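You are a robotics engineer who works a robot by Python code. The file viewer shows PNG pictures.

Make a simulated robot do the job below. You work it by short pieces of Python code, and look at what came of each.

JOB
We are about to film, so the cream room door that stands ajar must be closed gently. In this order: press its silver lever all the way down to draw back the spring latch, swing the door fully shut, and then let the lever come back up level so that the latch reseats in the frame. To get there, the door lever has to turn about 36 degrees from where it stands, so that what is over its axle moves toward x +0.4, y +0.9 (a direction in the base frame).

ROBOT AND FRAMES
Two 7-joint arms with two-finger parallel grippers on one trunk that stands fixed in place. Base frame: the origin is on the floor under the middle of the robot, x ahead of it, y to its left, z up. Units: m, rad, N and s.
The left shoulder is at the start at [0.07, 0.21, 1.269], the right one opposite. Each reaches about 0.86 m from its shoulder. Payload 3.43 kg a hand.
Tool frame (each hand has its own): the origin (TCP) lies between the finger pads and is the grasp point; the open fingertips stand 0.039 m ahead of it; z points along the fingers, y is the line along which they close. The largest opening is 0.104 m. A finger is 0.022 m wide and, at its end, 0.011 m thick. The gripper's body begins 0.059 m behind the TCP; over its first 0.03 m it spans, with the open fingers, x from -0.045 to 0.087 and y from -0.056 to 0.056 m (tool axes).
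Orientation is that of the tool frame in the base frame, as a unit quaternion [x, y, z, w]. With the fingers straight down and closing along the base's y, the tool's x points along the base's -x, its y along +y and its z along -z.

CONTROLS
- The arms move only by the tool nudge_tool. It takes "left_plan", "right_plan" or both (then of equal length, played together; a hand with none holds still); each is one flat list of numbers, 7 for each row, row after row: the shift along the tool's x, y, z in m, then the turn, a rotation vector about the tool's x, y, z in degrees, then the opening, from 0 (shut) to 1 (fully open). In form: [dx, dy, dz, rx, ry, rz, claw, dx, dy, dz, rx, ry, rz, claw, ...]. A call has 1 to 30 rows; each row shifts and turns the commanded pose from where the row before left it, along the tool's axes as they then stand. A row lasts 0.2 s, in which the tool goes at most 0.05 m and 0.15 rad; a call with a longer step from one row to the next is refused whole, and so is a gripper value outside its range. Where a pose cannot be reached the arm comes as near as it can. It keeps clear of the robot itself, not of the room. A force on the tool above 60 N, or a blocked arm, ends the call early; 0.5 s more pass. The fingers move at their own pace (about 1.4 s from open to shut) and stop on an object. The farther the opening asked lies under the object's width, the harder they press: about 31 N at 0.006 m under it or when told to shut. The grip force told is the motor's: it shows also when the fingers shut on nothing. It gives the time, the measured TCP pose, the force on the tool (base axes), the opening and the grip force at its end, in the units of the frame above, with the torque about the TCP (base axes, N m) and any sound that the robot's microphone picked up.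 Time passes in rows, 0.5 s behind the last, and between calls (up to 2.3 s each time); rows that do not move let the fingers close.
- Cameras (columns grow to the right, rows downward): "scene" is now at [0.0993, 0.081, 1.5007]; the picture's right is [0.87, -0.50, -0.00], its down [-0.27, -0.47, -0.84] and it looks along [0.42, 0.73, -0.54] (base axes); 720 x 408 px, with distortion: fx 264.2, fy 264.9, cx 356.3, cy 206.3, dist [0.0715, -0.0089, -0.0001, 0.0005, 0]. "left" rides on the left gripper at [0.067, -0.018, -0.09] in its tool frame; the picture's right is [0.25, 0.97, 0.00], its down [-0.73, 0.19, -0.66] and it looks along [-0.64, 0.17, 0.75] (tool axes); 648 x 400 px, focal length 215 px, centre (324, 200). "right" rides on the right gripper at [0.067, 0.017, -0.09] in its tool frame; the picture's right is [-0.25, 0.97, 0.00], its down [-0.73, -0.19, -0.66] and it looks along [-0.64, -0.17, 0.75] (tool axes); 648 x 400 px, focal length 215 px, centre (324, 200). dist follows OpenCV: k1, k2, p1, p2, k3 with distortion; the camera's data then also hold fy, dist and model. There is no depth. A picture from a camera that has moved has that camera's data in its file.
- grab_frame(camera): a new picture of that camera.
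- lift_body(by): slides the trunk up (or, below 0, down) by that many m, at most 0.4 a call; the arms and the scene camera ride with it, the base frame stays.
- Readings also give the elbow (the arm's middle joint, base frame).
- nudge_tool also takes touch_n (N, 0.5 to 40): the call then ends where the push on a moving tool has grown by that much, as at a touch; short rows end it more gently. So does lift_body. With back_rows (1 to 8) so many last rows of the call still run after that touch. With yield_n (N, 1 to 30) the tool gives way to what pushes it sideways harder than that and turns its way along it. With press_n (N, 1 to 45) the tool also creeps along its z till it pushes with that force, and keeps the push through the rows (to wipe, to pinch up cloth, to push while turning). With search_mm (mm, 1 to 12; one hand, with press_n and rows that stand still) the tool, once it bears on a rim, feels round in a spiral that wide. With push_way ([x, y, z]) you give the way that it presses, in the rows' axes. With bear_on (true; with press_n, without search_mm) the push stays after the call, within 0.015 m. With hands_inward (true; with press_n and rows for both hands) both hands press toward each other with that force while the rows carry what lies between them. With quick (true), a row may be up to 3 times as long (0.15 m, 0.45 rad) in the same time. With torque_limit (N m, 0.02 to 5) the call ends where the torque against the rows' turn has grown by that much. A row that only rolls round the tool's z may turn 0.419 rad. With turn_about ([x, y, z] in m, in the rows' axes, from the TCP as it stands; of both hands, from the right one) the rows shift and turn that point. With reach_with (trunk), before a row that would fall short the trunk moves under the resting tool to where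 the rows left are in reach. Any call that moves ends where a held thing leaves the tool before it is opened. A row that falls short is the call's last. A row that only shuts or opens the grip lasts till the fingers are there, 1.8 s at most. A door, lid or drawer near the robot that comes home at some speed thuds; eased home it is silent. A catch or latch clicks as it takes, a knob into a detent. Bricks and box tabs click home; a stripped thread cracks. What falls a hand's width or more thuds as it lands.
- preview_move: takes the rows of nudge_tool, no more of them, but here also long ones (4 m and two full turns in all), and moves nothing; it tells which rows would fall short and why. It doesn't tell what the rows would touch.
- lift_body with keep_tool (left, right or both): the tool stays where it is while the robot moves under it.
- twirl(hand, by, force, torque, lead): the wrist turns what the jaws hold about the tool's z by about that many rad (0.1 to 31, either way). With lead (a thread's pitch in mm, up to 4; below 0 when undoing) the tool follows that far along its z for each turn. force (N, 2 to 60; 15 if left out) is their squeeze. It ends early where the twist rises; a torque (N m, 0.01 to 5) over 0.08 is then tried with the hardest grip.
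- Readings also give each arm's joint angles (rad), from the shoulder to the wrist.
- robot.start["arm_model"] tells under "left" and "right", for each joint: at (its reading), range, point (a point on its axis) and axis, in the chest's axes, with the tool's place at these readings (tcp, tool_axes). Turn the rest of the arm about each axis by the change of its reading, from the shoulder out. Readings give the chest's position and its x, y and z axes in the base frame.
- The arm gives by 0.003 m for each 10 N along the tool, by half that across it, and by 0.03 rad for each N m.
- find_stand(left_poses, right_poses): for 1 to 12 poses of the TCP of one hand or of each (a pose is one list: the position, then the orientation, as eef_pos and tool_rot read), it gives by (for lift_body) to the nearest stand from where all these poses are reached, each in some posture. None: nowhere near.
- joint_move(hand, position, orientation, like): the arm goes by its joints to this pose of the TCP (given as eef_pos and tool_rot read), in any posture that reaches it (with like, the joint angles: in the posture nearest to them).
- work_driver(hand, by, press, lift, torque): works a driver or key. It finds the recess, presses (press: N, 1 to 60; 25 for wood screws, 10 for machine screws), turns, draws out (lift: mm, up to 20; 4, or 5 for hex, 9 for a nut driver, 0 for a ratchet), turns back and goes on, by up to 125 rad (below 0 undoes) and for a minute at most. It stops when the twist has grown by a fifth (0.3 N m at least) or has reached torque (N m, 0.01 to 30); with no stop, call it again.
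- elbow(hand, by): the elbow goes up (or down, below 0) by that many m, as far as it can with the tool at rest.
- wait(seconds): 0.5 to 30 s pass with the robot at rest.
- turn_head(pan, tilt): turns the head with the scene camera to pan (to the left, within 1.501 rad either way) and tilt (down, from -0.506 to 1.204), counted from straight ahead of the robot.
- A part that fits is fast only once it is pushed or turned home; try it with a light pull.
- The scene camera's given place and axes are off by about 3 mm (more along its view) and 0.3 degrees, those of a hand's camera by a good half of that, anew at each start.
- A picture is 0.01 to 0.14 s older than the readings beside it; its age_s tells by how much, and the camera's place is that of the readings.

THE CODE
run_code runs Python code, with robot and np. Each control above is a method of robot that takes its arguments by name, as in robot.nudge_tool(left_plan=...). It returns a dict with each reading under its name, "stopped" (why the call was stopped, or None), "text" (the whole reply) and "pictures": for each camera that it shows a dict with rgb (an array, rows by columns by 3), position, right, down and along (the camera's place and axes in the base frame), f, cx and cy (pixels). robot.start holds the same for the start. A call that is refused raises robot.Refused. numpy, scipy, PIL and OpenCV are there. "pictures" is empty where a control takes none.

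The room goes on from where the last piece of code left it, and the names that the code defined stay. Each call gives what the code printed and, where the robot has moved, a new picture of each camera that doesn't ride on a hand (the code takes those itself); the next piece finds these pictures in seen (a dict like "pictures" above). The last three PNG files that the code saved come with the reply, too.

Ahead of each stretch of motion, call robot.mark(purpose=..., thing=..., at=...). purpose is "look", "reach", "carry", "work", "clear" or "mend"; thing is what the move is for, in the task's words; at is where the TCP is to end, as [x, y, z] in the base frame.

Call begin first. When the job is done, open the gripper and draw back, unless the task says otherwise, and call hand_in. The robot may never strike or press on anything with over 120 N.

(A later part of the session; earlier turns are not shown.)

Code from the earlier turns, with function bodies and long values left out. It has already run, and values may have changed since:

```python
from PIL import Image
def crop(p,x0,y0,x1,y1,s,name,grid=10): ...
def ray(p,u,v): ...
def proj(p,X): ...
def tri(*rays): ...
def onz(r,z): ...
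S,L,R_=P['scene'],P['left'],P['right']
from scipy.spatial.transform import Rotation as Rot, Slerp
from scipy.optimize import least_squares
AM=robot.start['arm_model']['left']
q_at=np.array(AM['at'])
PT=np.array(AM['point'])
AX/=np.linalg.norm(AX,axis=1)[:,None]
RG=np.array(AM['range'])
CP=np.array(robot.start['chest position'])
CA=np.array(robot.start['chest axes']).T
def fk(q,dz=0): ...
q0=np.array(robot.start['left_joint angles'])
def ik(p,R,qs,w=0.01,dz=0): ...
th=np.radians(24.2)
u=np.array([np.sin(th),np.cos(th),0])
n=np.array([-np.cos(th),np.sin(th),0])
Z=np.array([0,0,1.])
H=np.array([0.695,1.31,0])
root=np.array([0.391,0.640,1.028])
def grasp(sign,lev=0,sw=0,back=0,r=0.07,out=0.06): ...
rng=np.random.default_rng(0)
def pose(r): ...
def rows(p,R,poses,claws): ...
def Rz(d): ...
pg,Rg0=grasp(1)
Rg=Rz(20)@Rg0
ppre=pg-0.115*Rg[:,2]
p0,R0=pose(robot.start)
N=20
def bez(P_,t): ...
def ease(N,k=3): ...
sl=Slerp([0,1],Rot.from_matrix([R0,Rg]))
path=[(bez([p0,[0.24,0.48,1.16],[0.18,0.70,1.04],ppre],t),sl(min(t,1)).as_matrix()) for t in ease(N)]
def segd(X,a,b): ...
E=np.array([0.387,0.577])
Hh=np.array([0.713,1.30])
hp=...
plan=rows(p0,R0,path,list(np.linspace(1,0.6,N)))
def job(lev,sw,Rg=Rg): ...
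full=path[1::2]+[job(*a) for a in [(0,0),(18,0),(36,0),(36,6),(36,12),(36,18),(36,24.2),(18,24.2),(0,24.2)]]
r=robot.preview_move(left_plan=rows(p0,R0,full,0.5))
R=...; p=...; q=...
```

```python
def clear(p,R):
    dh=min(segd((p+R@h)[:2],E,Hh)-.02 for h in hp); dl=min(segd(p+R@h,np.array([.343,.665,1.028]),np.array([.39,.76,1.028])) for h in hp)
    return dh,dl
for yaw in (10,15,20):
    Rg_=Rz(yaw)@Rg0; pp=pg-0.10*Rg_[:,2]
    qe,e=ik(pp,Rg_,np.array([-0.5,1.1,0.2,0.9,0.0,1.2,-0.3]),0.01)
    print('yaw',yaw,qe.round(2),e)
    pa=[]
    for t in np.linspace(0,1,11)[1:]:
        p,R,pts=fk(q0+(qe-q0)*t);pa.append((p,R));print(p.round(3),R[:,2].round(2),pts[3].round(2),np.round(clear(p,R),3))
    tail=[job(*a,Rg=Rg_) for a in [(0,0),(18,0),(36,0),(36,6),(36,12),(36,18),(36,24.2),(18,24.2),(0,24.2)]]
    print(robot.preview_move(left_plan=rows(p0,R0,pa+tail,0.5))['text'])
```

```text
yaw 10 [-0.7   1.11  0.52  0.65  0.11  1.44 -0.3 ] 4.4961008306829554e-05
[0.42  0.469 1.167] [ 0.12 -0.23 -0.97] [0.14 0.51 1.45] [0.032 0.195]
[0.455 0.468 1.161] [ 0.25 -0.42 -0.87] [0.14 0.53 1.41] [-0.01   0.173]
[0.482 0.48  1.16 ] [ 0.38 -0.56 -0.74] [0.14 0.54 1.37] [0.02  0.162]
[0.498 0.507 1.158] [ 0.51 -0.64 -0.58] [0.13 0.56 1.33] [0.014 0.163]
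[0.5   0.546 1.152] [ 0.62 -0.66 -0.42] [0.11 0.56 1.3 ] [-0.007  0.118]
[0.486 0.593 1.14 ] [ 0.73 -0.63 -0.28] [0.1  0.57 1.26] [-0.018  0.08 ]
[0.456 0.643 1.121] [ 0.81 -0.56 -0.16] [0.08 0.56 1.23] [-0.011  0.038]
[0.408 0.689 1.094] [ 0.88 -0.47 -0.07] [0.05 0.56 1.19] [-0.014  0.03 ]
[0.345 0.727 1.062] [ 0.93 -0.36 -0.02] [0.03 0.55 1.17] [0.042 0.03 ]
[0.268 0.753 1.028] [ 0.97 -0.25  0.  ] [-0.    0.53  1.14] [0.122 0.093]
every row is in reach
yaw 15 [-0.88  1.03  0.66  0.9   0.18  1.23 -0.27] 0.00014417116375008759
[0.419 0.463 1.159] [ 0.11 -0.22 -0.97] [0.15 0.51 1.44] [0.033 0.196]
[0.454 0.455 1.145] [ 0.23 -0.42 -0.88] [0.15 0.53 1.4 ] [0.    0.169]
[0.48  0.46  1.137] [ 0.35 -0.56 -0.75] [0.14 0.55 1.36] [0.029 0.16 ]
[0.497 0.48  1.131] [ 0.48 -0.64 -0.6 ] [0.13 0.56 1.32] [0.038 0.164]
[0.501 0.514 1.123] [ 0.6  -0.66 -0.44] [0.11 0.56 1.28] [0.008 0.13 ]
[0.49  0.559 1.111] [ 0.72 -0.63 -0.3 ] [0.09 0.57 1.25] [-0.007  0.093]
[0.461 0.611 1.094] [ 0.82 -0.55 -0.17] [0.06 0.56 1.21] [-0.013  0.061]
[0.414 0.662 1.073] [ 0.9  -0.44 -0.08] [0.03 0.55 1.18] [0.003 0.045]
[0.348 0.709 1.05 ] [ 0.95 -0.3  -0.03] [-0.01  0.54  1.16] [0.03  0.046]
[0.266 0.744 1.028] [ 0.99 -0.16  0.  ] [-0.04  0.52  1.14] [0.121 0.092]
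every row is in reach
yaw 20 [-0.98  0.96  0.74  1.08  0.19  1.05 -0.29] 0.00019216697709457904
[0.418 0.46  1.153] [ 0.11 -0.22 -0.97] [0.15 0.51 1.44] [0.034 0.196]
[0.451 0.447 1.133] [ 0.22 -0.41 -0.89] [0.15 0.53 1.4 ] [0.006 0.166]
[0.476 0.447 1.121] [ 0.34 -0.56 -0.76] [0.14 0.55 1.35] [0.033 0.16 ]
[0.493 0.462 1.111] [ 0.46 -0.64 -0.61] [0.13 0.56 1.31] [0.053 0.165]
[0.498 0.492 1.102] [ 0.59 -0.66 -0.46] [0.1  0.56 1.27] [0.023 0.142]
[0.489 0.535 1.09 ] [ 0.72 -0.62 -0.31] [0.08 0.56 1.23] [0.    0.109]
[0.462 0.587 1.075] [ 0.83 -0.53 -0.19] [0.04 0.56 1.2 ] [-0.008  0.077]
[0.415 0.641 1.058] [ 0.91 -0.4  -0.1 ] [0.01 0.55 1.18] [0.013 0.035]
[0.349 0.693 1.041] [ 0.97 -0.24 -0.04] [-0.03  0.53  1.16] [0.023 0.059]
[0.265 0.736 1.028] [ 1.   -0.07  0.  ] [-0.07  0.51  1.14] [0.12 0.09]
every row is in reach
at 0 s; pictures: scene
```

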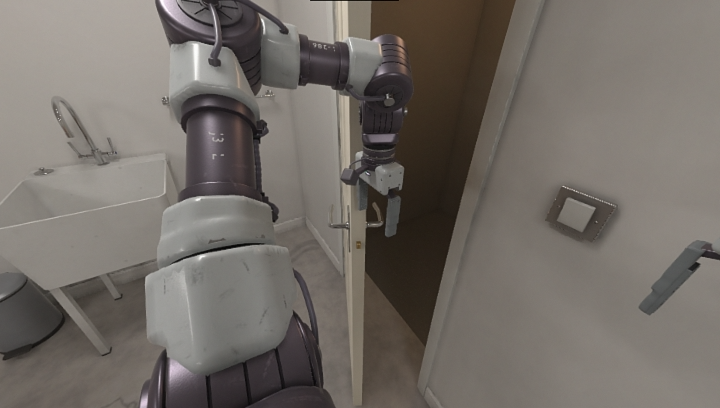

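```python
import itertools,time
def mkpath(yaw,c1,c2,pw,N=22,back=0.09):
    Rg_=Rz(yaw)@Rg0; pp=pg-back*Rg_[:,2]
    sl=Slerp([0,1],Rot.from_matrix([R0,Rg_]))
    ts=np.linspace(0,1,201)
    ps=np.array([bez([p0,c1,c2,pp],t) for t in ts]);an=ts**pw*Rot.from_matrix(R0.T@Rg_).magnitude()
    s=np.r_[0,np.cumsum(np.hypot(np.linalg.norm(np.diff(ps,axis=0),axis=1)/0.04,np.diff(an)/0.15))]
    tt=np.interp(ease(N,1)*s[-1],s,ts)
    return [(bez([p0,c1,c2,pp],t),sl(min(1,t**pw)).as_matrix()) for t in tt],Rg_
for yaw,(c1,c2),pw in itertools.product((10,15),[([0.24,0.48,1.17],[0.20,0.76,1.10]),([0.25,0.48,1.15],[0.24,0.72,1.03])],(1,2,3)):
    pa,Rg_=mkpath(yaw,c1,c2,pw,N=21)
    tail=[job(*a,Rg=Rg_) for a in [(0,0),(18,0),(36,0),(36,6),(36,12),(36,18),(36,24.2),(18,24.2),(0,24.2)]]
    q=q0.copy()
    for p,R in pa:q,e=ik(p,R,q,0.02)
    print(yaw,c1,c2,pw,q.round(2),np.round(np.min([clear(*x) for x in pa[3:]],axis=0),3),robot.preview_move(left_plan=rows(p0,R0,pa+tail,0.5))['text'][:110])
```

```text
10 [0.24, 0.48, 1.17] [0.2, 0.76, 1.1] 1 [ 2.43  2.02 -2.55  0.68 -0.17  1.4  -0.54] [0.027 0.086] left hand would fall short: row 22, 23, 24, 26, 27, 28, 29, 30 (row 22: joint 3 at its end (1 is at the should
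10 [0.24, 0.48, 1.17] [0.2, 0.76, 1.1] 2 [ 2.43  2.02 -2.55  0.69 -0.14  1.4  -0.52] [0.04  0.086] left hand would fall short: row 22, 23, 24, 26, 27, 28, 29, 30 (row 22: joint 3 at its end (1 is at the should
10 [0.24, 0.48, 1.17] [0.2, 0.76, 1.1] 3 [ 2.42  2.02 -2.55  0.69 -0.13  1.4  -0.51] [0.053 0.086] left hand would fall short: row 22, 23, 24, 26, 27, 28, 29, 30 (row 22: joint 3 at its end (1 is at the should
10 [0.25, 0.48, 1.15] [0.24, 0.72, 1.03] 1 [ 2.43  2.02 -2.55  0.69 -0.15  1.4  -0.52] [0.021 0.08 ] left hand would fall short: row 22, 23, 24, 26, 27, 28, 29, 30 (row 22: joint 3 at its end (1 is at the should
10 [0.25, 0.48, 1.15] [0.24, 0.72, 1.03] 2 [ 2.42  2.02 -2.55  0.69 -0.14  1.4  -0.51] [0.03  0.066] left hand would fall short: row 22, 23, 24, 26, 27, 28, 29, 30 (row 22: joint 3 at its end (1 is at the should
10 [0.25, 0.48, 1.15] [0.24, 0.72, 1.03] 3 [ 2.42  2.02 -2.55  0.69 -0.14  1.4  -0.51] [0.04 0.07] left hand would fall short: row 22, 23, 24, 26, 27, 28, 29, 30 (row 22: joint 3 at its end (1 is at the should
15 [0.24, 0.48, 1.17] [0.2, 0.76, 1.1] 1 [ 2.29  2.12 -2.4   0.92 -0.08  1.2  -0.46] [0.028 0.085] left hand would fall short: row 27, 28, 29, 30 (row 27: joint 1, 3 at its end (1 is at the shoulder); short by
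15 [0.24, 0.48, 1.17] [0.2, 0.76, 1.1] 2 [ 2.28  2.11 -2.48  0.91  0.14  1.2  -0.3 ] [0.039 0.085] left hand would fall short: row 27, 28, 29, 30 (row 27: joint 1, 3 at its end (1 is at the shoulder); short by
15 [0.24, 0.48, 1.17] [0.2, 0.76, 1.1] 3 [ 2.28  2.1  -2.53  0.9   0.27  1.2  -0.2 ] [0.051 0.085] left hand would fall short: row 27, 28, 29, 30 (row 27: joint 1, 3 at its end (1 is at the shoulder); short by
15 [0.25, 0.48, 1.15] [0.24, 0.72, 1.03] 1 [ 2.28  2.11 -2.46  0.92  0.08  1.2  -0.34] [0.022 0.081] left hand would fall short: row 27, 28, 29, 30 (row 27: joint 1, 3 at its end (1 is at the shoulder); short by
15 [0.25, 0.48, 1.15] [0.24, 0.72, 1.03] 2 [ 2.28  2.1  -2.55  0.9   0.3   1.2  -0.18] [0.029 0.067] left hand would fall short: row 27, 28, 29, 30 (row 27: joint 1, 3 at its end (1 is at the shoulder); short by
15 [0.25, 0.48, 1.15] [0.24, 0.72, 1.03] 3 [ 2.28  2.1  -2.55  0.9   0.3   1.2  -0.18] [0.039 0.071] left hand would fall short: row 27, 28, 29, 30 (row 27: joint 1, 3 at its end (1 is at the shoulder); short by
at 0 s; pictures: scene
```

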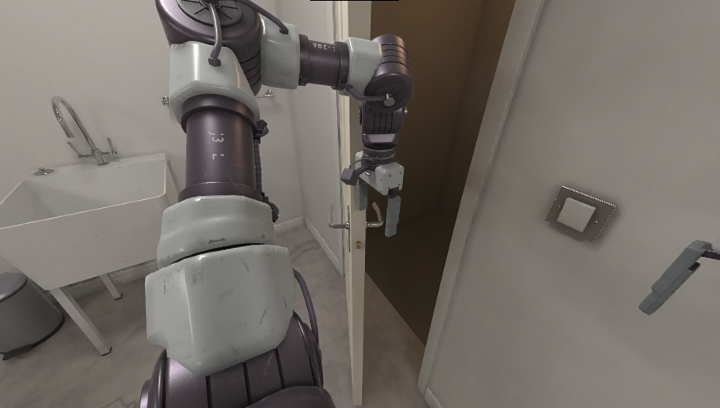

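```python
yaw=13
Rg=Rz(yaw)@Rg0; ppre=pg-0.09*Rg[:,2]
qe,e=ik(ppre,Rg,np.array([-0.5,1.1,0.2,0.9,0.0,1.2,-0.3]),0.01);print(qe,e)
ts=np.linspace(0,1,17)
def ev(x):
    return [fk(bez([q0,x[:7],x[7:],qe],t)) for t in ts]
def cost(x):
    F=ev(x);qs=np.array([bez([q0,x[:7],x[7:],qe],t) for t in ts])
    res=[0.5*np.diff(qs,axis=0).ravel(),6*np.diff([f[0] for f in F],axis=0).ravel()]
    res.append(np.ravel([1.0*Rot.from_matrix(a[1].T@b[1]).as_rotvec() for a,b in zip(F[:-1],F[1:])]))
    c=[]
    for t,(p,R,pts) in zip(ts,F):
        dh,dl=clear(p,R);da=min(segd(y[:2],E,Hh)-.02 for y in pts[3:])
        c+=[max(0,min(0.065,0.01+0.25*t)-dh),max(0,0.06-dl),max(0,min(0.13,0.07+0.25*t)-da)]
    return np.r_[np.concatenate(res),30*np.array(c)]
s=least_squares(cost,np.r_[q0+[0,-.1,0,0,0,-.5,0],qe+[0,0.5,-0.3,0,-.5,-.5,0.5]],max_nfev=40)
xj=s.x
for t,(p,R,pts) in zip(ts,ev(xj)): print(p.round(3),R[:,2].round(2),bez([q0,xj[:7],xj[7:],qe],t).round(2),pts[3].round(2),np.round(clear(p,R),3))
pa=[(p,R) for p,R,_ in ev(xj)][1:]
tail=[job(*a,Rg=Rg) for a in [(0,0),(18,0),(36,0),(36,6),(36,12),(36,18),(36,24.2),(18,24.2),(0,24.2)]]
print(robot.preview_move(left_plan=rows(p0,R0,pa+tail,0.5))['text'])
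```

```text
[-0.8064  1.064   0.6057  0.8268  0.1572  1.2808 -0.2784] 0.00011682706040663613
[0.379 0.483 1.182] [ 0.  0. -1.] [-0.19  2.23  0.14  1.84 -1.28  0.59  2.05] [0.14 0.49 1.48] [0.012 0.169]
[0.365 0.448 1.158] [ 0.05 -0.09 -1.  ] [-0.22  1.96  0.44  1.98 -1.51  0.48  2.  ] [0.13 0.53 1.41] [0.051 0.183]
[0.351 0.438 1.14 ] [ 0.13 -0.15 -0.98] [-0.28  1.72  0.71  2.09 -1.67  0.39  1.9 ] [0.11 0.56 1.33] [0.066 0.188]
[0.336 0.441 1.118] [ 0.23 -0.2  -0.95] [-0.37  1.51  0.94  2.17 -1.76  0.31  1.76] [0.09 0.57 1.26] [0.068 0.182]
[0.317 0.45  1.094] [ 0.32 -0.24 -0.92] [-0.48  1.32  1.13  2.22 -1.8   0.25  1.59] [0.05 0.56 1.21] [0.065 0.17 ]
[0.296 0.461 1.073] [ 0.4  -0.25 -0.88] [-0.6   1.16  1.28  2.25 -1.79  0.21  1.4 ] [0.01 0.55 1.17] [0.064 0.16 ]
[0.274 0.473 1.056] [ 0.47 -0.25 -0.85] [-0.73  1.03  1.39  2.25 -1.73  0.19  1.19] [-0.03  0.53  1.15] [0.066 0.15 ]
[0.256 0.487 1.047] [ 0.53 -0.25 -0.81] [-0.85  0.92  1.47  2.22 -1.63  0.19  0.97] [-0.07  0.51  1.14] [0.069 0.141]
[0.243 0.505 1.044] [ 0.6  -0.23 -0.77] [-0.96  0.84  1.51  2.17 -1.5   0.21  0.75] [-0.11  0.49  1.14] [0.069 0.127]
[0.238 0.529 1.046] [ 0.68 -0.22 -0.71] [-1.07  0.78  1.51  2.09 -1.33  0.25  0.53] [-0.13  0.48  1.16] [0.065 0.108]
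[0.239 0.56  1.051] [ 0.76 -0.19 -0.62] [-1.15  0.75  1.48  1.99 -1.14  0.32  0.33] [-0.15  0.47  1.17] [0.065 0.086]
[0.242 0.599 1.054] [ 0.84 -0.15 -0.52] [-1.2   0.74  1.42  1.86 -0.94  0.41  0.14] [-0.15  0.47  1.18] [0.076 0.068]
[0.245 0.641 1.052] [ 0.91 -0.1  -0.4 ] [-1.21  0.76  1.32  1.7  -0.72  0.53 -0.02] [-0.15  0.48  1.18] [0.093 0.068]
[0.247 0.683 1.045] [ 0.96 -0.05 -0.28] [-1.19  0.8   1.19  1.52 -0.5   0.67 -0.15] [-0.14  0.48  1.17] [0.112 0.083]
[0.25  0.717 1.033] [ 0.99 -0.04 -0.15] [-1.12  0.86  1.03  1.31 -0.27  0.85 -0.24] [-0.11  0.5   1.16] [0.126 0.092]
[0.259 0.738 1.024] [ 1.   -0.08 -0.05] [-0.99  0.95  0.83  1.08 -0.05  1.05 -0.29] [-0.08  0.51  1.15] [0.126 0.091]
[0.277 0.746 1.028] [ 0.98 -0.19  0.  ] [-0.81  1.06  0.61  0.83  0.16  1.28 -0.28] [-0.03  0.53  1.14] [0.112 0.085]
left hand would fall short: row 19, 22, 23, 24, 25 (row 19: joint 3 at its end (1 is at the shoulder); short by 0.007 m and 0.087 rad; another posture of the arm reaches the last pose; with reach_with the robot looks for a place from which the rows are in reach)
at 0 s; pictures: scene
```

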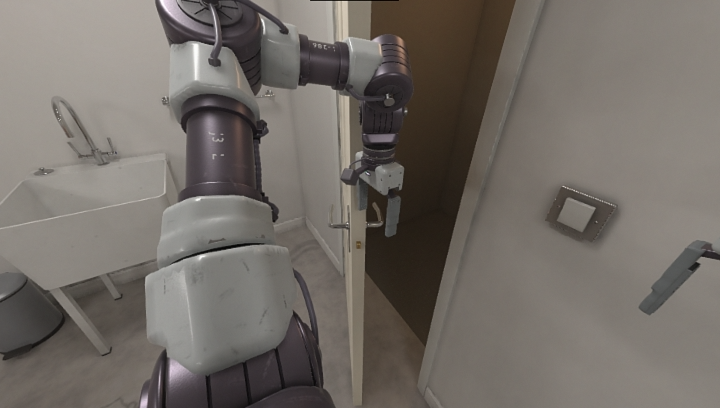

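```python
def mkpath2(yaw,d,N=20,back=0.09):
    Rg_=Rz(yaw)@Rg0; pp=pg-back*Rg_[:,2]+Z*d
    sl=Slerp([0,1],Rot.from_matrix([R0,Rg_]))
    return [(bez([p0,[0.26,0.46,1.18],[0.21,0.68,pp[2]],pp],t),sl(min(1,t)).as_matrix()) for t in ease(N,2)],Rg_
for yaw,d in itertools.product((0,8,15),(0.15,0.2,0.25)):
    pa,Rg_=mkpath2(yaw,d)
    tail=[job(*a,Rg=Rg_) for a in [(0,0),(18,0),(38,0),(38,6),(38,12),(38,18),(38,25),(18,25),(0,25)]]
    tail.append((tail[-1][0]-0.12*tail[-1][1][:,2],tail[-1][1]))
    tail=[(p+Z*d,R) for p,R in tail]
    q=q0.copy();Q=[]
    for p,R in pa+tail:q,e=ik(p,R,q,0.02);Q.append(q)
    print(yaw,d,Q[19].round(2),Q[22].round(2),Q[26].round(2),Q[28].round(2),np.round(np.min([clear(*x) for x in pa[2:]],axis=0),3),robot.preview_move(left_plan=rows(p0,R0,pa+tail,0.5))['text'][:130],sep='\n   ')
```

```text
0
   0.15
   [ 2.01  1.8  -2.09  0.56 -0.23  1.64 -0.36]
   [ 2.28  1.86 -2.23  0.87 -0.54  1.3   0.01]
   [ 2.95  2.06 -2.55  1.6  -0.48  0.01  0.19]
   [ 2.95  1.95 -2.55  1.56 -0.47  0.02 -0.38]
   [0.017 0.105]
   left hand would fall short: row 26, 27, 28, 29, 30 (row 26: joint 1, 3 at its end (1 is at the shoulder); short by 0.04 m and 0.05
0
   0.2
   [ 1.67  1.81 -1.7   0.62 -0.28  1.6  -0.32]
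   [ 2.07  1.84 -1.93  0.93 -0.61  1.26  0.05]
   [ 1.92  1.32 -2.47  1.23  0.52  0.05  0.92]
   [ 2.1   1.33 -2.55  1.2   0.42  0.12  0.28]
   [0.017 0.145]
   every row is in reach
0
   0.25
   [ 1.39  1.82 -1.37  0.64 -0.29  1.6  -0.24]
   [ 1.85  1.83 -1.63  0.95 -0.67  1.23  0.1 ]
   [ 1.99  1.39 -2.27  1.29  0.27  0.1   0.81]
   [ 2.18  1.37 -2.36  1.23  0.17  0.16  0.17]
   [0.017 0.169]
   every row is in reach
8
   0.15
   [ 1.88  2.   -1.85  0.96 -0.28  1.29 -0.37]
   [ 2.12  1.94 -2.02  1.07 -0.53  1.05  0.07]
   [ 1.85  1.3  -2.48  1.28  0.48 -0.12  0.91]
   [ 1.96  1.31 -2.55  1.27  0.52 -0.14  0.27]
   [0.018 0.105]
   every row is in reach
8
   0.2
   [ 1.73  2.   -1.63  1.   -0.36  1.27 -0.34]
   [ 1.97  1.93 -1.79  1.12 -0.59  1.02  0.12]
   [ 1.99  1.37 -2.38  1.35  0.27 -0.09  0.83]
   [ 2.11  1.36 -2.47  1.33  0.31 -0.1   0.19]
   [0.018 0.144]
   every row is in reach
8
   0.25
   [ 1.58  1.99 -1.41  0.99 -0.44  1.26 -0.31]
   [ 1.82  1.91 -1.55  1.13 -0.67  1.01  0.16]
   [ 1.9   1.42 -2.02  1.38  0.02 -0.07  0.74]
   [ 2.    1.42 -2.06  1.35  0.05 -0.07  0.08]
   [0.018 0.169]
   every row is in reach
15
   0.15
   [ 1.91  2.13 -1.79  1.2  -0.32  1.04 -0.37]
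   [ 2.06  2.   -1.91  1.22 -0.56  0.85  0.1 ]
   [ 1.96  1.31 -2.5   1.37  0.31 -0.25  0.9 ]
   [ 1.98  1.31 -2.55  1.35  0.47 -0.33  0.23]
   [0.018 0.104]
   every row is in reach
15
   0.2
   [ 1.82  2.12 -1.61  1.23 -0.41  1.01 -0.34]
   [ 1.94  1.98 -1.71  1.25 -0.63  0.83  0.15]
   [ 1.94  1.39 -2.2   1.42  0.07 -0.23  0.79]
   [ 2.    1.38 -2.28  1.41  0.24 -0.29  0.13]
   [0.018 0.144]
   every row is in reach
15
   0.25
   [ 1.72  2.1  -1.42  1.23 -0.5   1.   -0.3 ]
   [ 1.81  1.95 -1.49  1.25 -0.72  0.82  0.19]
   [ 1.85  1.42 -1.87  1.43 -0.16 -0.22  0.73]
   [ 1.89  1.42 -1.93  1.42  0.02 -0.27  0.06]
   [0.018 0.169]
   every row is in reach
at 0 s; pictures: scene
```

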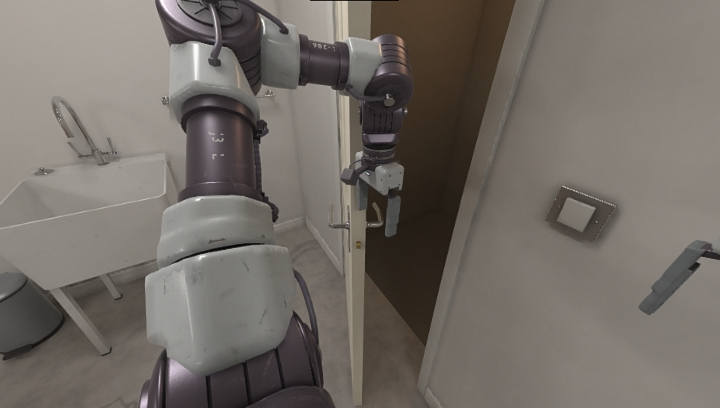

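```python
yaw=10;d=0.24;N=22
Rg=Rz(yaw)@Rg0; ppre=pg-0.095*Rg[:,2]
sl=Slerp([0,1],Rot.from_matrix([R0,Rg]))
tt=ease(N,2);tr=ease(N,4)
pa=[(bez([p0,[0.26,0.44,1.18],[0.20,0.68,1.268],ppre+Z*d],t),sl(min(1,s_)).as_matrix()) for t,s_ in zip(tt,tr)]
hp=hp[:6]+[np.array(x) for x in [(0,.075,-.04),(0,-.075,-.04),(.1,-.02,-.1)]]
E=np.array([0.387,0.577])+0.01*u[:2]
q=q0.copy()
print(clear(p0,R0))
for p,R in pa:
    q,e=ik(p,R,q,0.02);pts=fk(q)[2]
    print(p.round(3),q.round(2),pts[3].round(2),np.round(clear(p,R),3),round(min(segd(x[:2],E,Hh)-.02 for x in pts[3:]),3))
plan=rows(p0,R0,pa,list(np.linspace(0.95,0.55,N)))
A=np.array(plan).reshape(-1,7);print(np.linalg.norm(A[:,:3],axis=1).max(),np.radians(np.linalg.norm(A[:,3:6],axis=1).max()))
tail=[job(*a,Rg=Rg) for a in [(0,0),(38,0),(38,6),(38,12),(38,18),(38,25),(0,25)]]
tail.append((tail[-1][0]-0.12*tail[-1][1][:,2],tail[-1][1]))
print(robot.preview_move(left_plan=rows(p0,R0,pa+[(p+Z*d,R) for p,R in tail],0.5))['text'])
```

```text
(np.float64(0.007545539117214943), np.float64(0.16556133659406652))
[0.376 0.483 1.178] [-0.17  2.21  0.13  1.87 -1.28  0.56  2.05] [0.14 0.49 1.48] [0.012 0.166] 0.086
[0.364 0.481 1.179] [-0.09  2.19  0.11  1.95 -1.29  0.51  2.06] [0.12 0.5  1.47] [0.021 0.168] 0.096
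[0.347 0.48  1.181] [ 0.04  2.15  0.06  2.06 -1.31  0.45  2.05] [0.09 0.51 1.47] [0.034 0.17 ] 0.11
[0.331 0.483 1.184] [ 0.2   2.12 -0.01  2.16 -1.34  0.38  2.02] [0.06 0.51 1.46] [0.038 0.172] 0.125
[0.317 0.489 1.188] [ 0.39  2.1  -0.12  2.25 -1.35  0.3   1.96] [0.03 0.52 1.44] [0.041 0.175] 0.142
[0.303 0.498 1.193] [ 0.6   2.1  -0.27  2.32 -1.34  0.24  1.87] [-0.    0.52  1.43] [0.043 0.178] 0.158
[0.291 0.509 1.198] [ 0.8   2.14 -0.43  2.36 -1.3   0.18  1.73] [-0.04  0.52  1.41] [0.046 0.184] 0.173
[0.28  0.523 1.204] [ 0.98  2.19 -0.59  2.38 -1.24  0.14  1.57] [-0.08  0.51  1.4 ] [0.05 0.19] 0.187
[0.27  0.539 1.211] [ 1.15  2.25 -0.73  2.36 -1.18  0.11  1.38] [-0.11  0.5   1.37] [0.056 0.198] 0.2
[0.261 0.556 1.217] [ 1.29  2.3  -0.86  2.32 -1.11  0.11  1.17] [-0.14  0.49  1.35] [0.064 0.207] 0.213
[0.254 0.575 1.224] [ 1.41  2.35 -0.96  2.26 -1.04  0.13  0.95] [-0.16  0.48  1.32] [0.072 0.198] 0.225
[0.249 0.594 1.23 ] [ 1.5   2.38 -1.04  2.19 -0.97  0.18  0.75] [-0.17  0.47  1.3 ] [0.081 0.189] 0.237
[0.245 0.614 1.237] [ 1.58  2.4  -1.11  2.09 -0.91  0.24  0.55] [-0.17  0.47  1.28] [0.089 0.182] 0.249
[0.242 0.634 1.243] [ 1.63  2.4  -1.17  1.99 -0.85  0.33  0.38] [-0.17  0.47  1.27] [0.097 0.178] 0.26
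[0.241 0.654 1.249] [ 1.67  2.38 -1.22  1.87 -0.79  0.44  0.22] [-0.17  0.48  1.26] [0.104 0.176] 0.27
[0.242 0.673 1.254] [ 1.69  2.35 -1.27  1.75 -0.74  0.55  0.07] [-0.16  0.48  1.25] [0.11  0.176] 0.28
[0.245 0.692 1.259] [ 1.7   2.3  -1.31  1.61 -0.69  0.69 -0.06] [-0.14  0.49  1.25] [0.115 0.179] 0.289
[0.249 0.71  1.263] [ 1.7   2.24 -1.36  1.46 -0.64  0.83 -0.18] [-0.13  0.51  1.25] [0.119 0.183] 0.296
[0.255 0.726 1.266] [ 1.69  2.18 -1.39  1.32 -0.59  0.97 -0.26] [-0.11  0.52  1.25] [0.121 0.186] 0.301
[0.263 0.74  1.267] [ 1.67  2.11 -1.41  1.19 -0.54  1.08 -0.31] [-0.08  0.53  1.26] [0.12  0.188] 0.301
[0.269 0.748 1.268] [ 1.65  2.05 -1.43  1.1  -0.51  1.16 -0.34] [-0.07  0.54  1.26] [0.119 0.188] 0.299
[0.273 0.752 1.268] [ 1.65  2.03 -1.44  1.05 -0.49  1.2  -0.36] [-0.06  0.54  1.26] [0.117 0.188] 0.298
0.02134372862562699 0.12467583293429653
every row is in reach
at 0 s; pictures: scene
```

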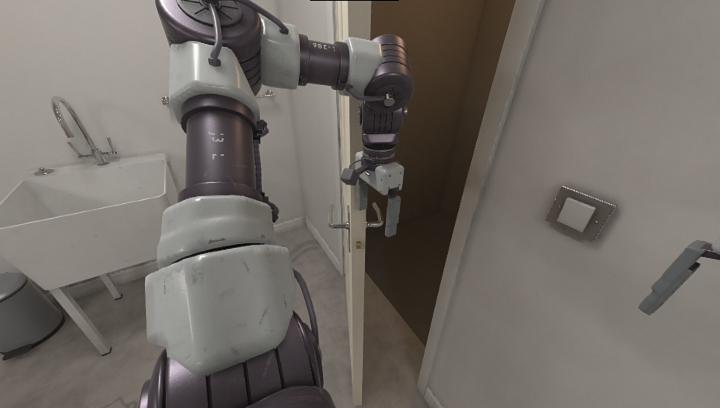

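```python
robot.mark(purpose="reach",thing="silver door lever",at=[float(x) for x in ppre])
r=robot.nudge_tool(left_plan=plan);print(r['text'])
pc,Rc=pa[-1]
L1=robot.grab_frame(camera='left')['pictures']['left'];S1=robot.grab_frame(camera='scene')['pictures']['scene']
def big(p,name): 
    im=Image.fromarray(p['rgb']); im.resize((im.width*2,im.height*2),Image.LANCZOS).save(name)
big(L1,'l1.png')
```

```text
time_s: 5.6
left_eef_pos: [0.2714, 0.7497, 1.2699]
left_tool_rot: [0.556, 0.435, 0.434, 0.56]
left_force: [0.5, 0.7, 0.3]
left_ft_torque: [0.01, 0.02, -0.01]
left_gripper_width: 0.0566
left_grip_force: 0.1
left_joint angles: [1.648, 2.056, -1.445, 1.098, -0.442, 1.182, -0.309]
left_elbow: [-0.0692, 0.5381, 1.2616]
right_eef_pos: [0.494, 0.0386, 1.2618]
right_tool_rot: [-0.001, 1.0, -0.001, 0.0]
right_force: [-0.6, -0.1, -0.9]
right_ft_torque: [-0.01, -0.02, 0.04]
right_gripper_width: 0.1039
right_grip_force: 0.0
right_joint angles: [2.339, -0.101, -1.923, 1.236, -1.461, 0.857, 2.813]
right_elbow: [0.33, -0.1451, 1.5062]
left joints allow a turn about the tool's z of: [4.189, -4.189]
trunk travel left (down, up): [-0.764, 0.176]
chest position: [0.0031, 0.0039, 1.2679]
chest axes: [[1.0, 0.0, -0.0019], [0.0, 1.0, -0.0032], [0.0019, 0.0032, 1.0]]
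head pan, tilt: [1.051, 0.571]
at 6 s; pictures: scene, l1.png
```

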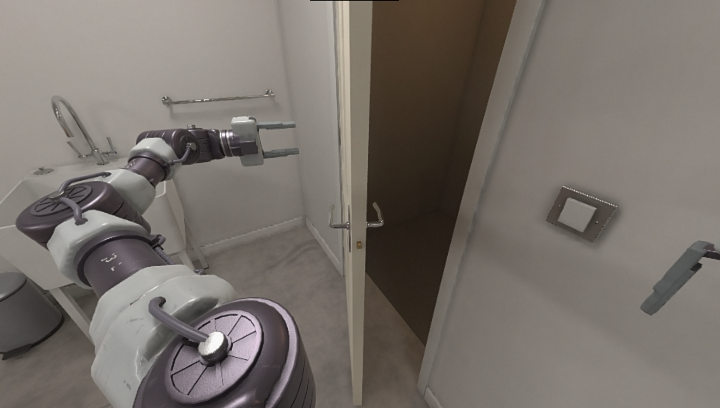

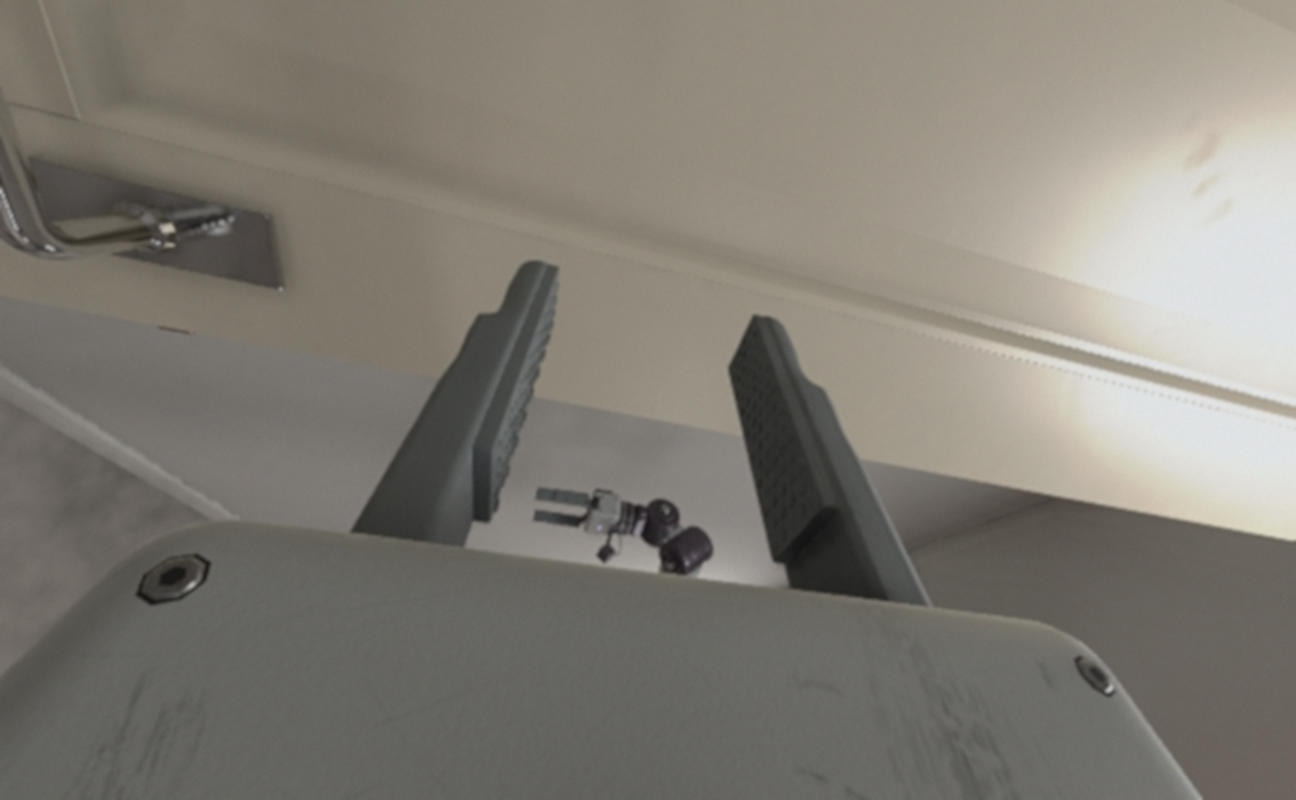

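```python
r=robot.lift_body(by=-0.24);print(r['text'])
L2=robot.grab_frame(camera='left')['pictures']['left'];S2=robot.grab_frame(camera='scene')['pictures']['scene']
R2=robot.grab_frame(camera='right')['pictures']['right']
big(L2,'l2.png');big(S2,'s2.png')
```

```text
time_s: 9.2
left_eef_pos: [0.2727, 0.7504, 1.0301]
left_tool_rot: [0.556, 0.435, 0.434, 0.56]
left_force: [0.2, -0.1, -0.9]
left_ft_torque: [-0.02, 0.0, 0.01]
left_gripper_width: 0.0566
left_grip_force: 0.0
left_joint angles: [1.655, 2.051, -1.436, 1.089, -0.478, 1.18, -0.337]
left_elbow: [-0.0656, 0.5417, 1.0234]
right_eef_pos: [0.4917, 0.0379, 1.0233]
right_tool_rot: [-0.001, 1.0, -0.001, 0.0]
right_force: [0.2, 0.4, -0.2]
right_ft_torque: [-0.02, 0.03, 0.01]
right_gripper_width: 0.1039
right_grip_force: 0.0
right_joint angles: [2.339, -0.101, -1.922, 1.239, -1.461, 0.857, 2.817]
right_elbow: [0.3298, -0.1453, 1.2679]
trunk travel left (down, up): [-0.524, 0.416]
chest position: [0.0025, 0.0033, 1.0297]
chest axes: [[1.0, 0.0, -0.0019], [0.0, 1.0, -0.0031], [0.0019, 0.0031, 1.0]]
head pan, tilt: [1.051, 0.571]
at 9 s; pictures: scene, l2.png, s2.png
```

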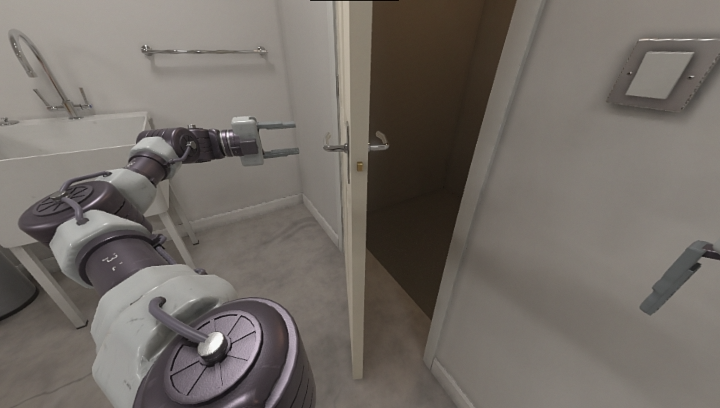

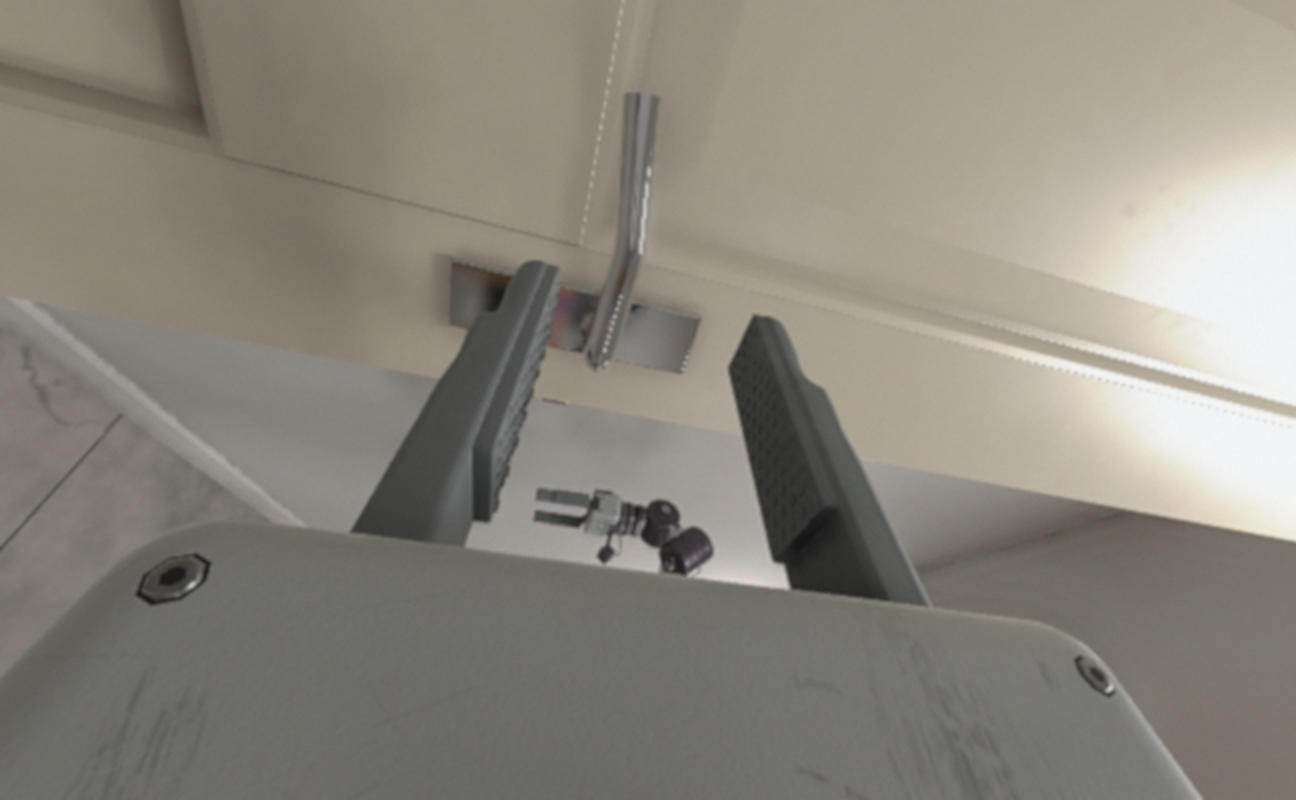

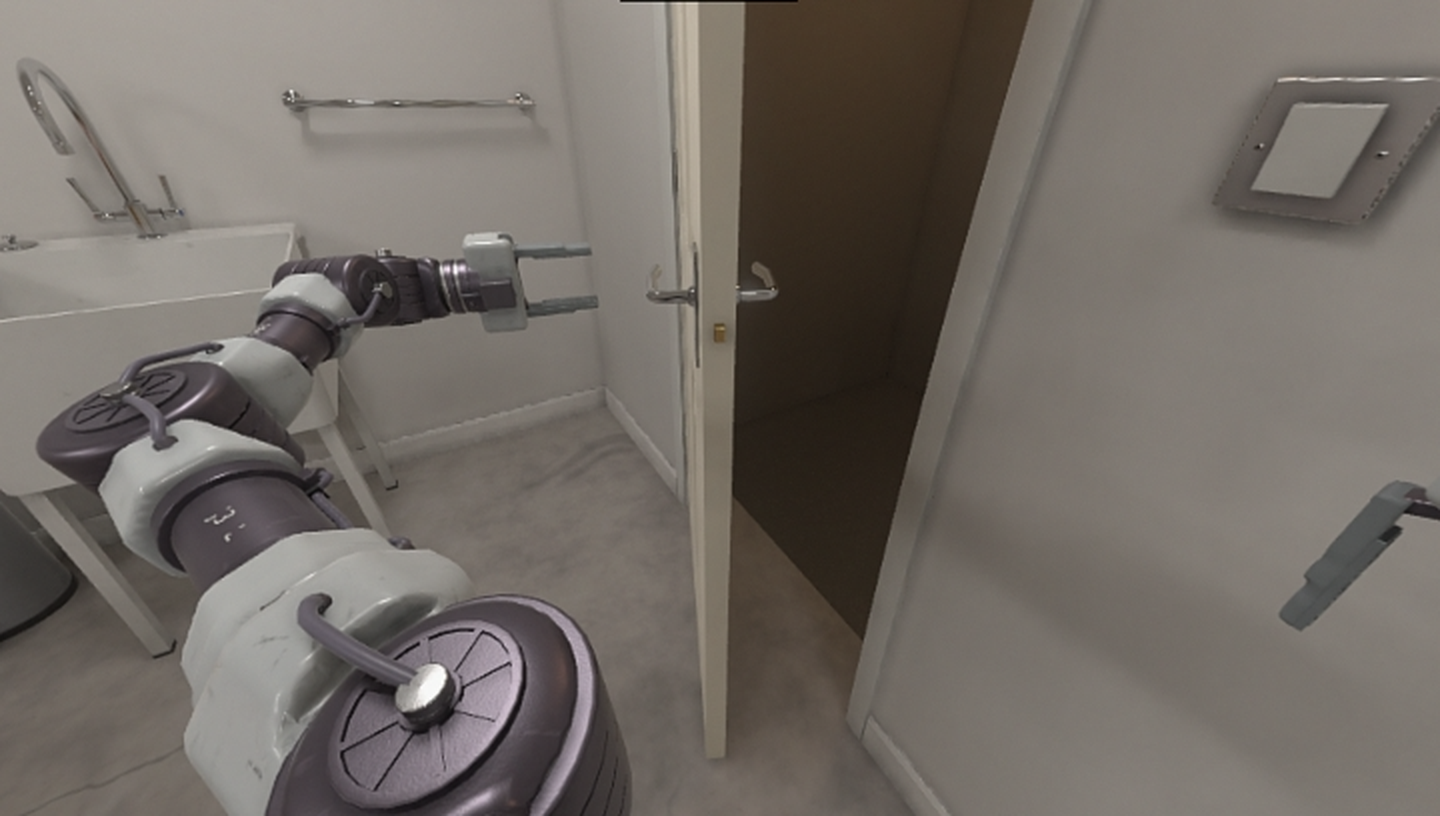

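```python
crop(L2,215,35,375,210,6,'a.png')
crop(L1,0,30,160,175,7,'b.png')
crop(S2,315,112,400,190,12,'c.png')
```

```text
at 9 s; pictures: a.png, b.png, c.png
```

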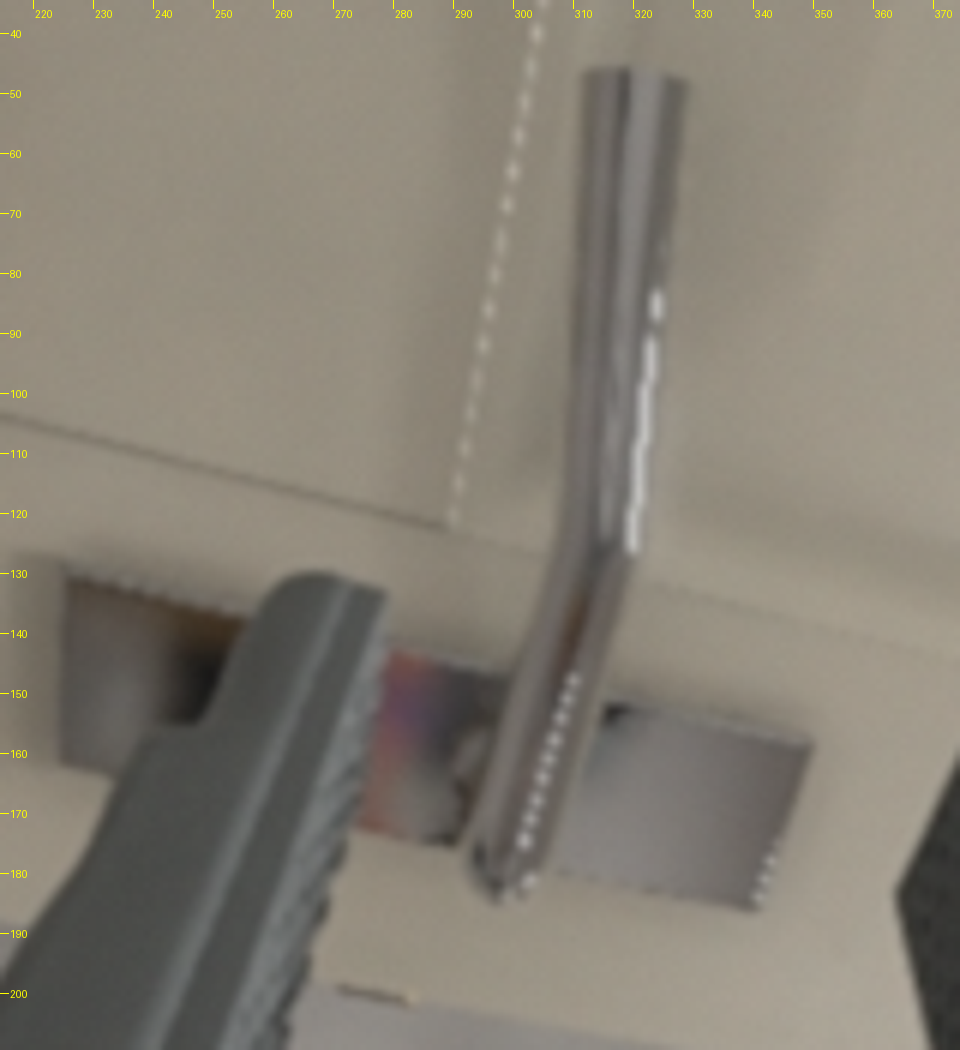

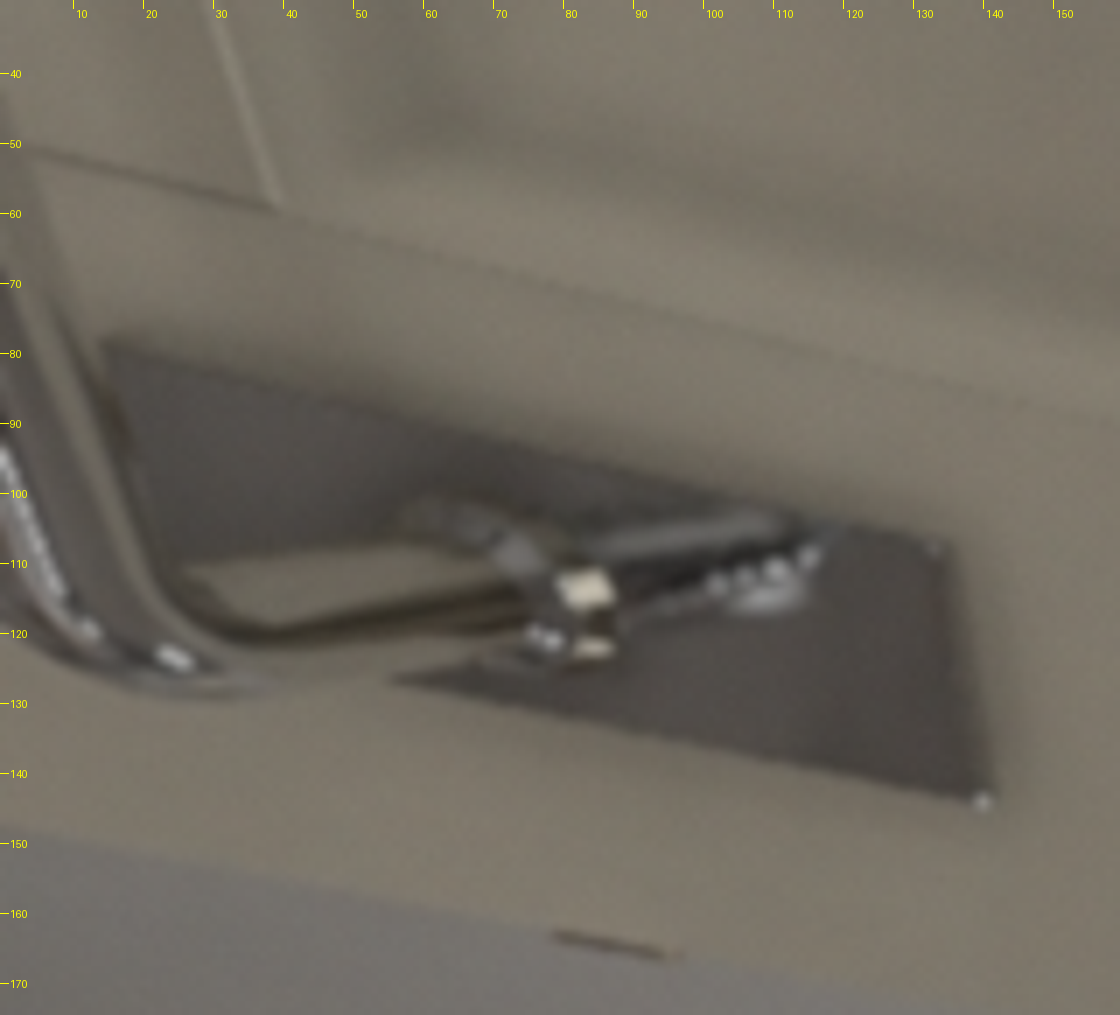

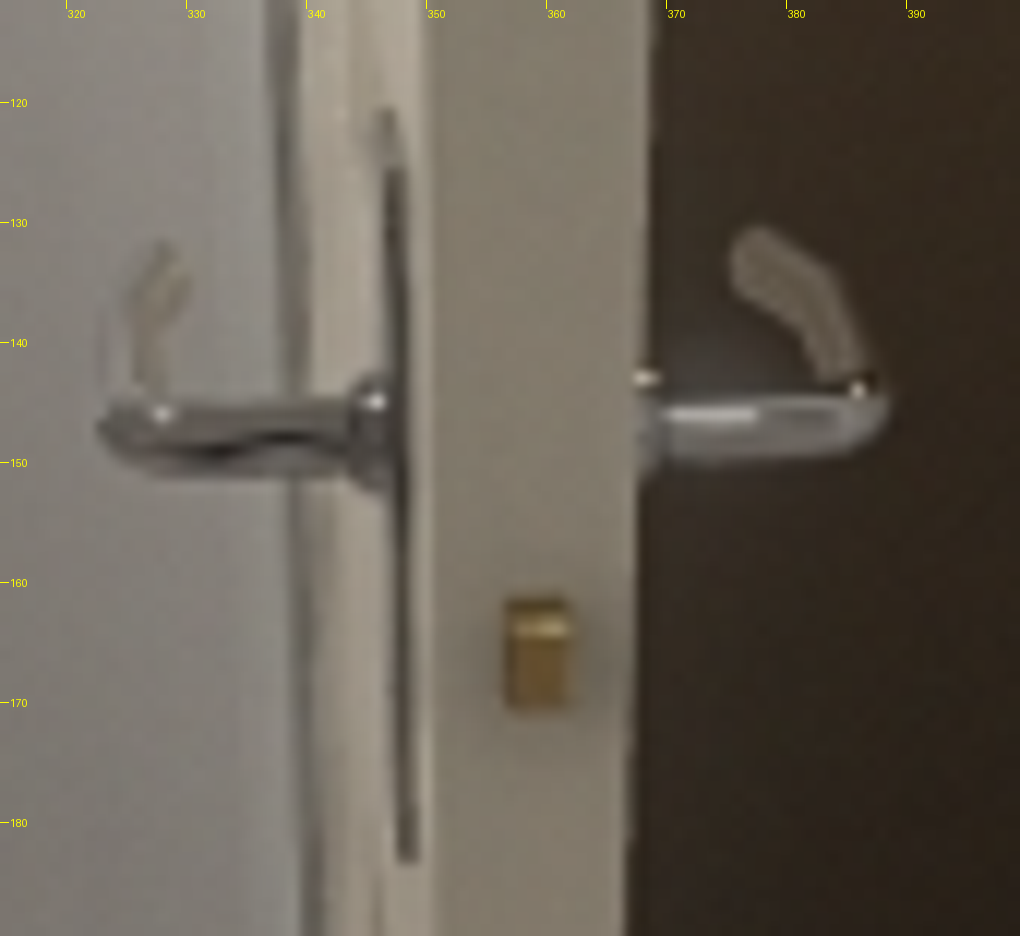

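```python
def T(name,*a):
    X,e=tri(*[ray(p,*uv) for p,uv in a]);print(name,X,e,'u,n rel root',round((X-root)@u,4),round((X-root)@n,4));return X
c1=T('plate top hinge',(L1,(135,106.5)),(L2,(350,158)))
c2=T('plate top latch',(L1,(141.5,145)),(L2,(341,186)))
c3=T('plate bot hinge',(L1,(14.5,78.5)),(L2,(225.5,129.5)))
T('panel',(L1,(39.5,59.5)),(L2,(289.5,122.5)))
T('tip',(L2,(320.3,48)),(L,(521.5,167)),(S,(331.5,205.5)),(S2,(327.5,134)))
T('tip',(L2,(320.3,48)),(S,(331.5,205.5)),(S2,(327.5,134)))
T('bend',(L2,(314,125)),(L,(514,142)),(S,(330,212)),(S2,(325.5,138)))
T('corner',(L2,(298.5,180)),(L1,(18,123)),(L,(493,111)),(S,(330,225)),(S2,(325,147.5)))
T('root',(L2,(299,163)),(L1,(81,117)),(L,(446,142)),(S,(348,225)),(S2,(347,147.5)))
T('latch',(L,(390,116)),(S,(358,244.5)),(S2,(359.3,166)))
T('corner2',(L,(383,192)),(S,(380.5,223)),(S2,(386,146)))
T('tip2',(S,(373.5,203.5)),(S2,(377.5,133)))
print(L2['position'],L1['position'])
# hinge line
for p,uv in [(S,(341,215)),(S,(334,30)),(S2,(338,125)),(S2,(340,180))]:
    o,dd=ray(p,*uv);print(o+dd*(0.697-o[0])/dd[0])
big(R2,'r2.png');crop(S2,320,190,460,390,5,'c.png')
```

```text
plate top hinge [0.3998 0.6604 1.0799] [0.0006, 0.0006] u,n rel root 0.0223 0.0003
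plate top latch [0.3827 0.6235 1.0803] [0.0006, 0.0006] u,n rel root -0.0185 0.0008
plate bot hinge [0.442  0.6218 0.916 ] [0.0009, 0.0009] u,n rel root 0.0044 -0.054
panel [0.4117 0.6799 1.0008] [0.0001, 0.0001] u,n rel root 0.0449 -0.0026
tip [0.3974 0.7665 1.0203] [0.0036, 0.0044, 0.0033, 0.0038] u,n rel root 0.118 0.0461
tip [0.3958 0.7676 1.0209] [0.0044, 0.0019, 0.0026] u,n rel root 0.1184 0.0479
bend [0.3691 0.7179 1.0291] [0.0046, 0.0037, 0.0053, 0.0023] u,n rel root 0.0621 0.0519
corner [0.344  0.6668 1.0246] [0.0029, 0.0023, 0.0035, 0.0022, 0.002] u,n rel root 0.0052 0.0538
root [0.3912 0.6402 1.0242] [0.0038, 0.0021, 0.002, 0.0024, 0.0021] u,n rel root 0.0002 -0.0001
latch [0.3837 0.5668 1.0082] [0.0025, 0.002, 0.0011] u,n rel root -0.0697 -0.0233
corner2 [0.4781 0.5964 1.0293] [0.0024, 0.0016, 0.0015] u,n rel root -0.0041 -0.0973
tip2 [0.5257 0.7089 1.0222] [0.0008, 0.0008] u,n rel root 0.118 -0.0946
[0.2027 0.8358 1.0134] [0.2015 0.8372 1.2519]
[0.697  1.3239 0.5454]
[0.697  1.3158 1.5007]
[0.697  1.3183 0.8694]
[0.697  1.3199 0.5547]
at 9 s; pictures: r2.png, c.png
```

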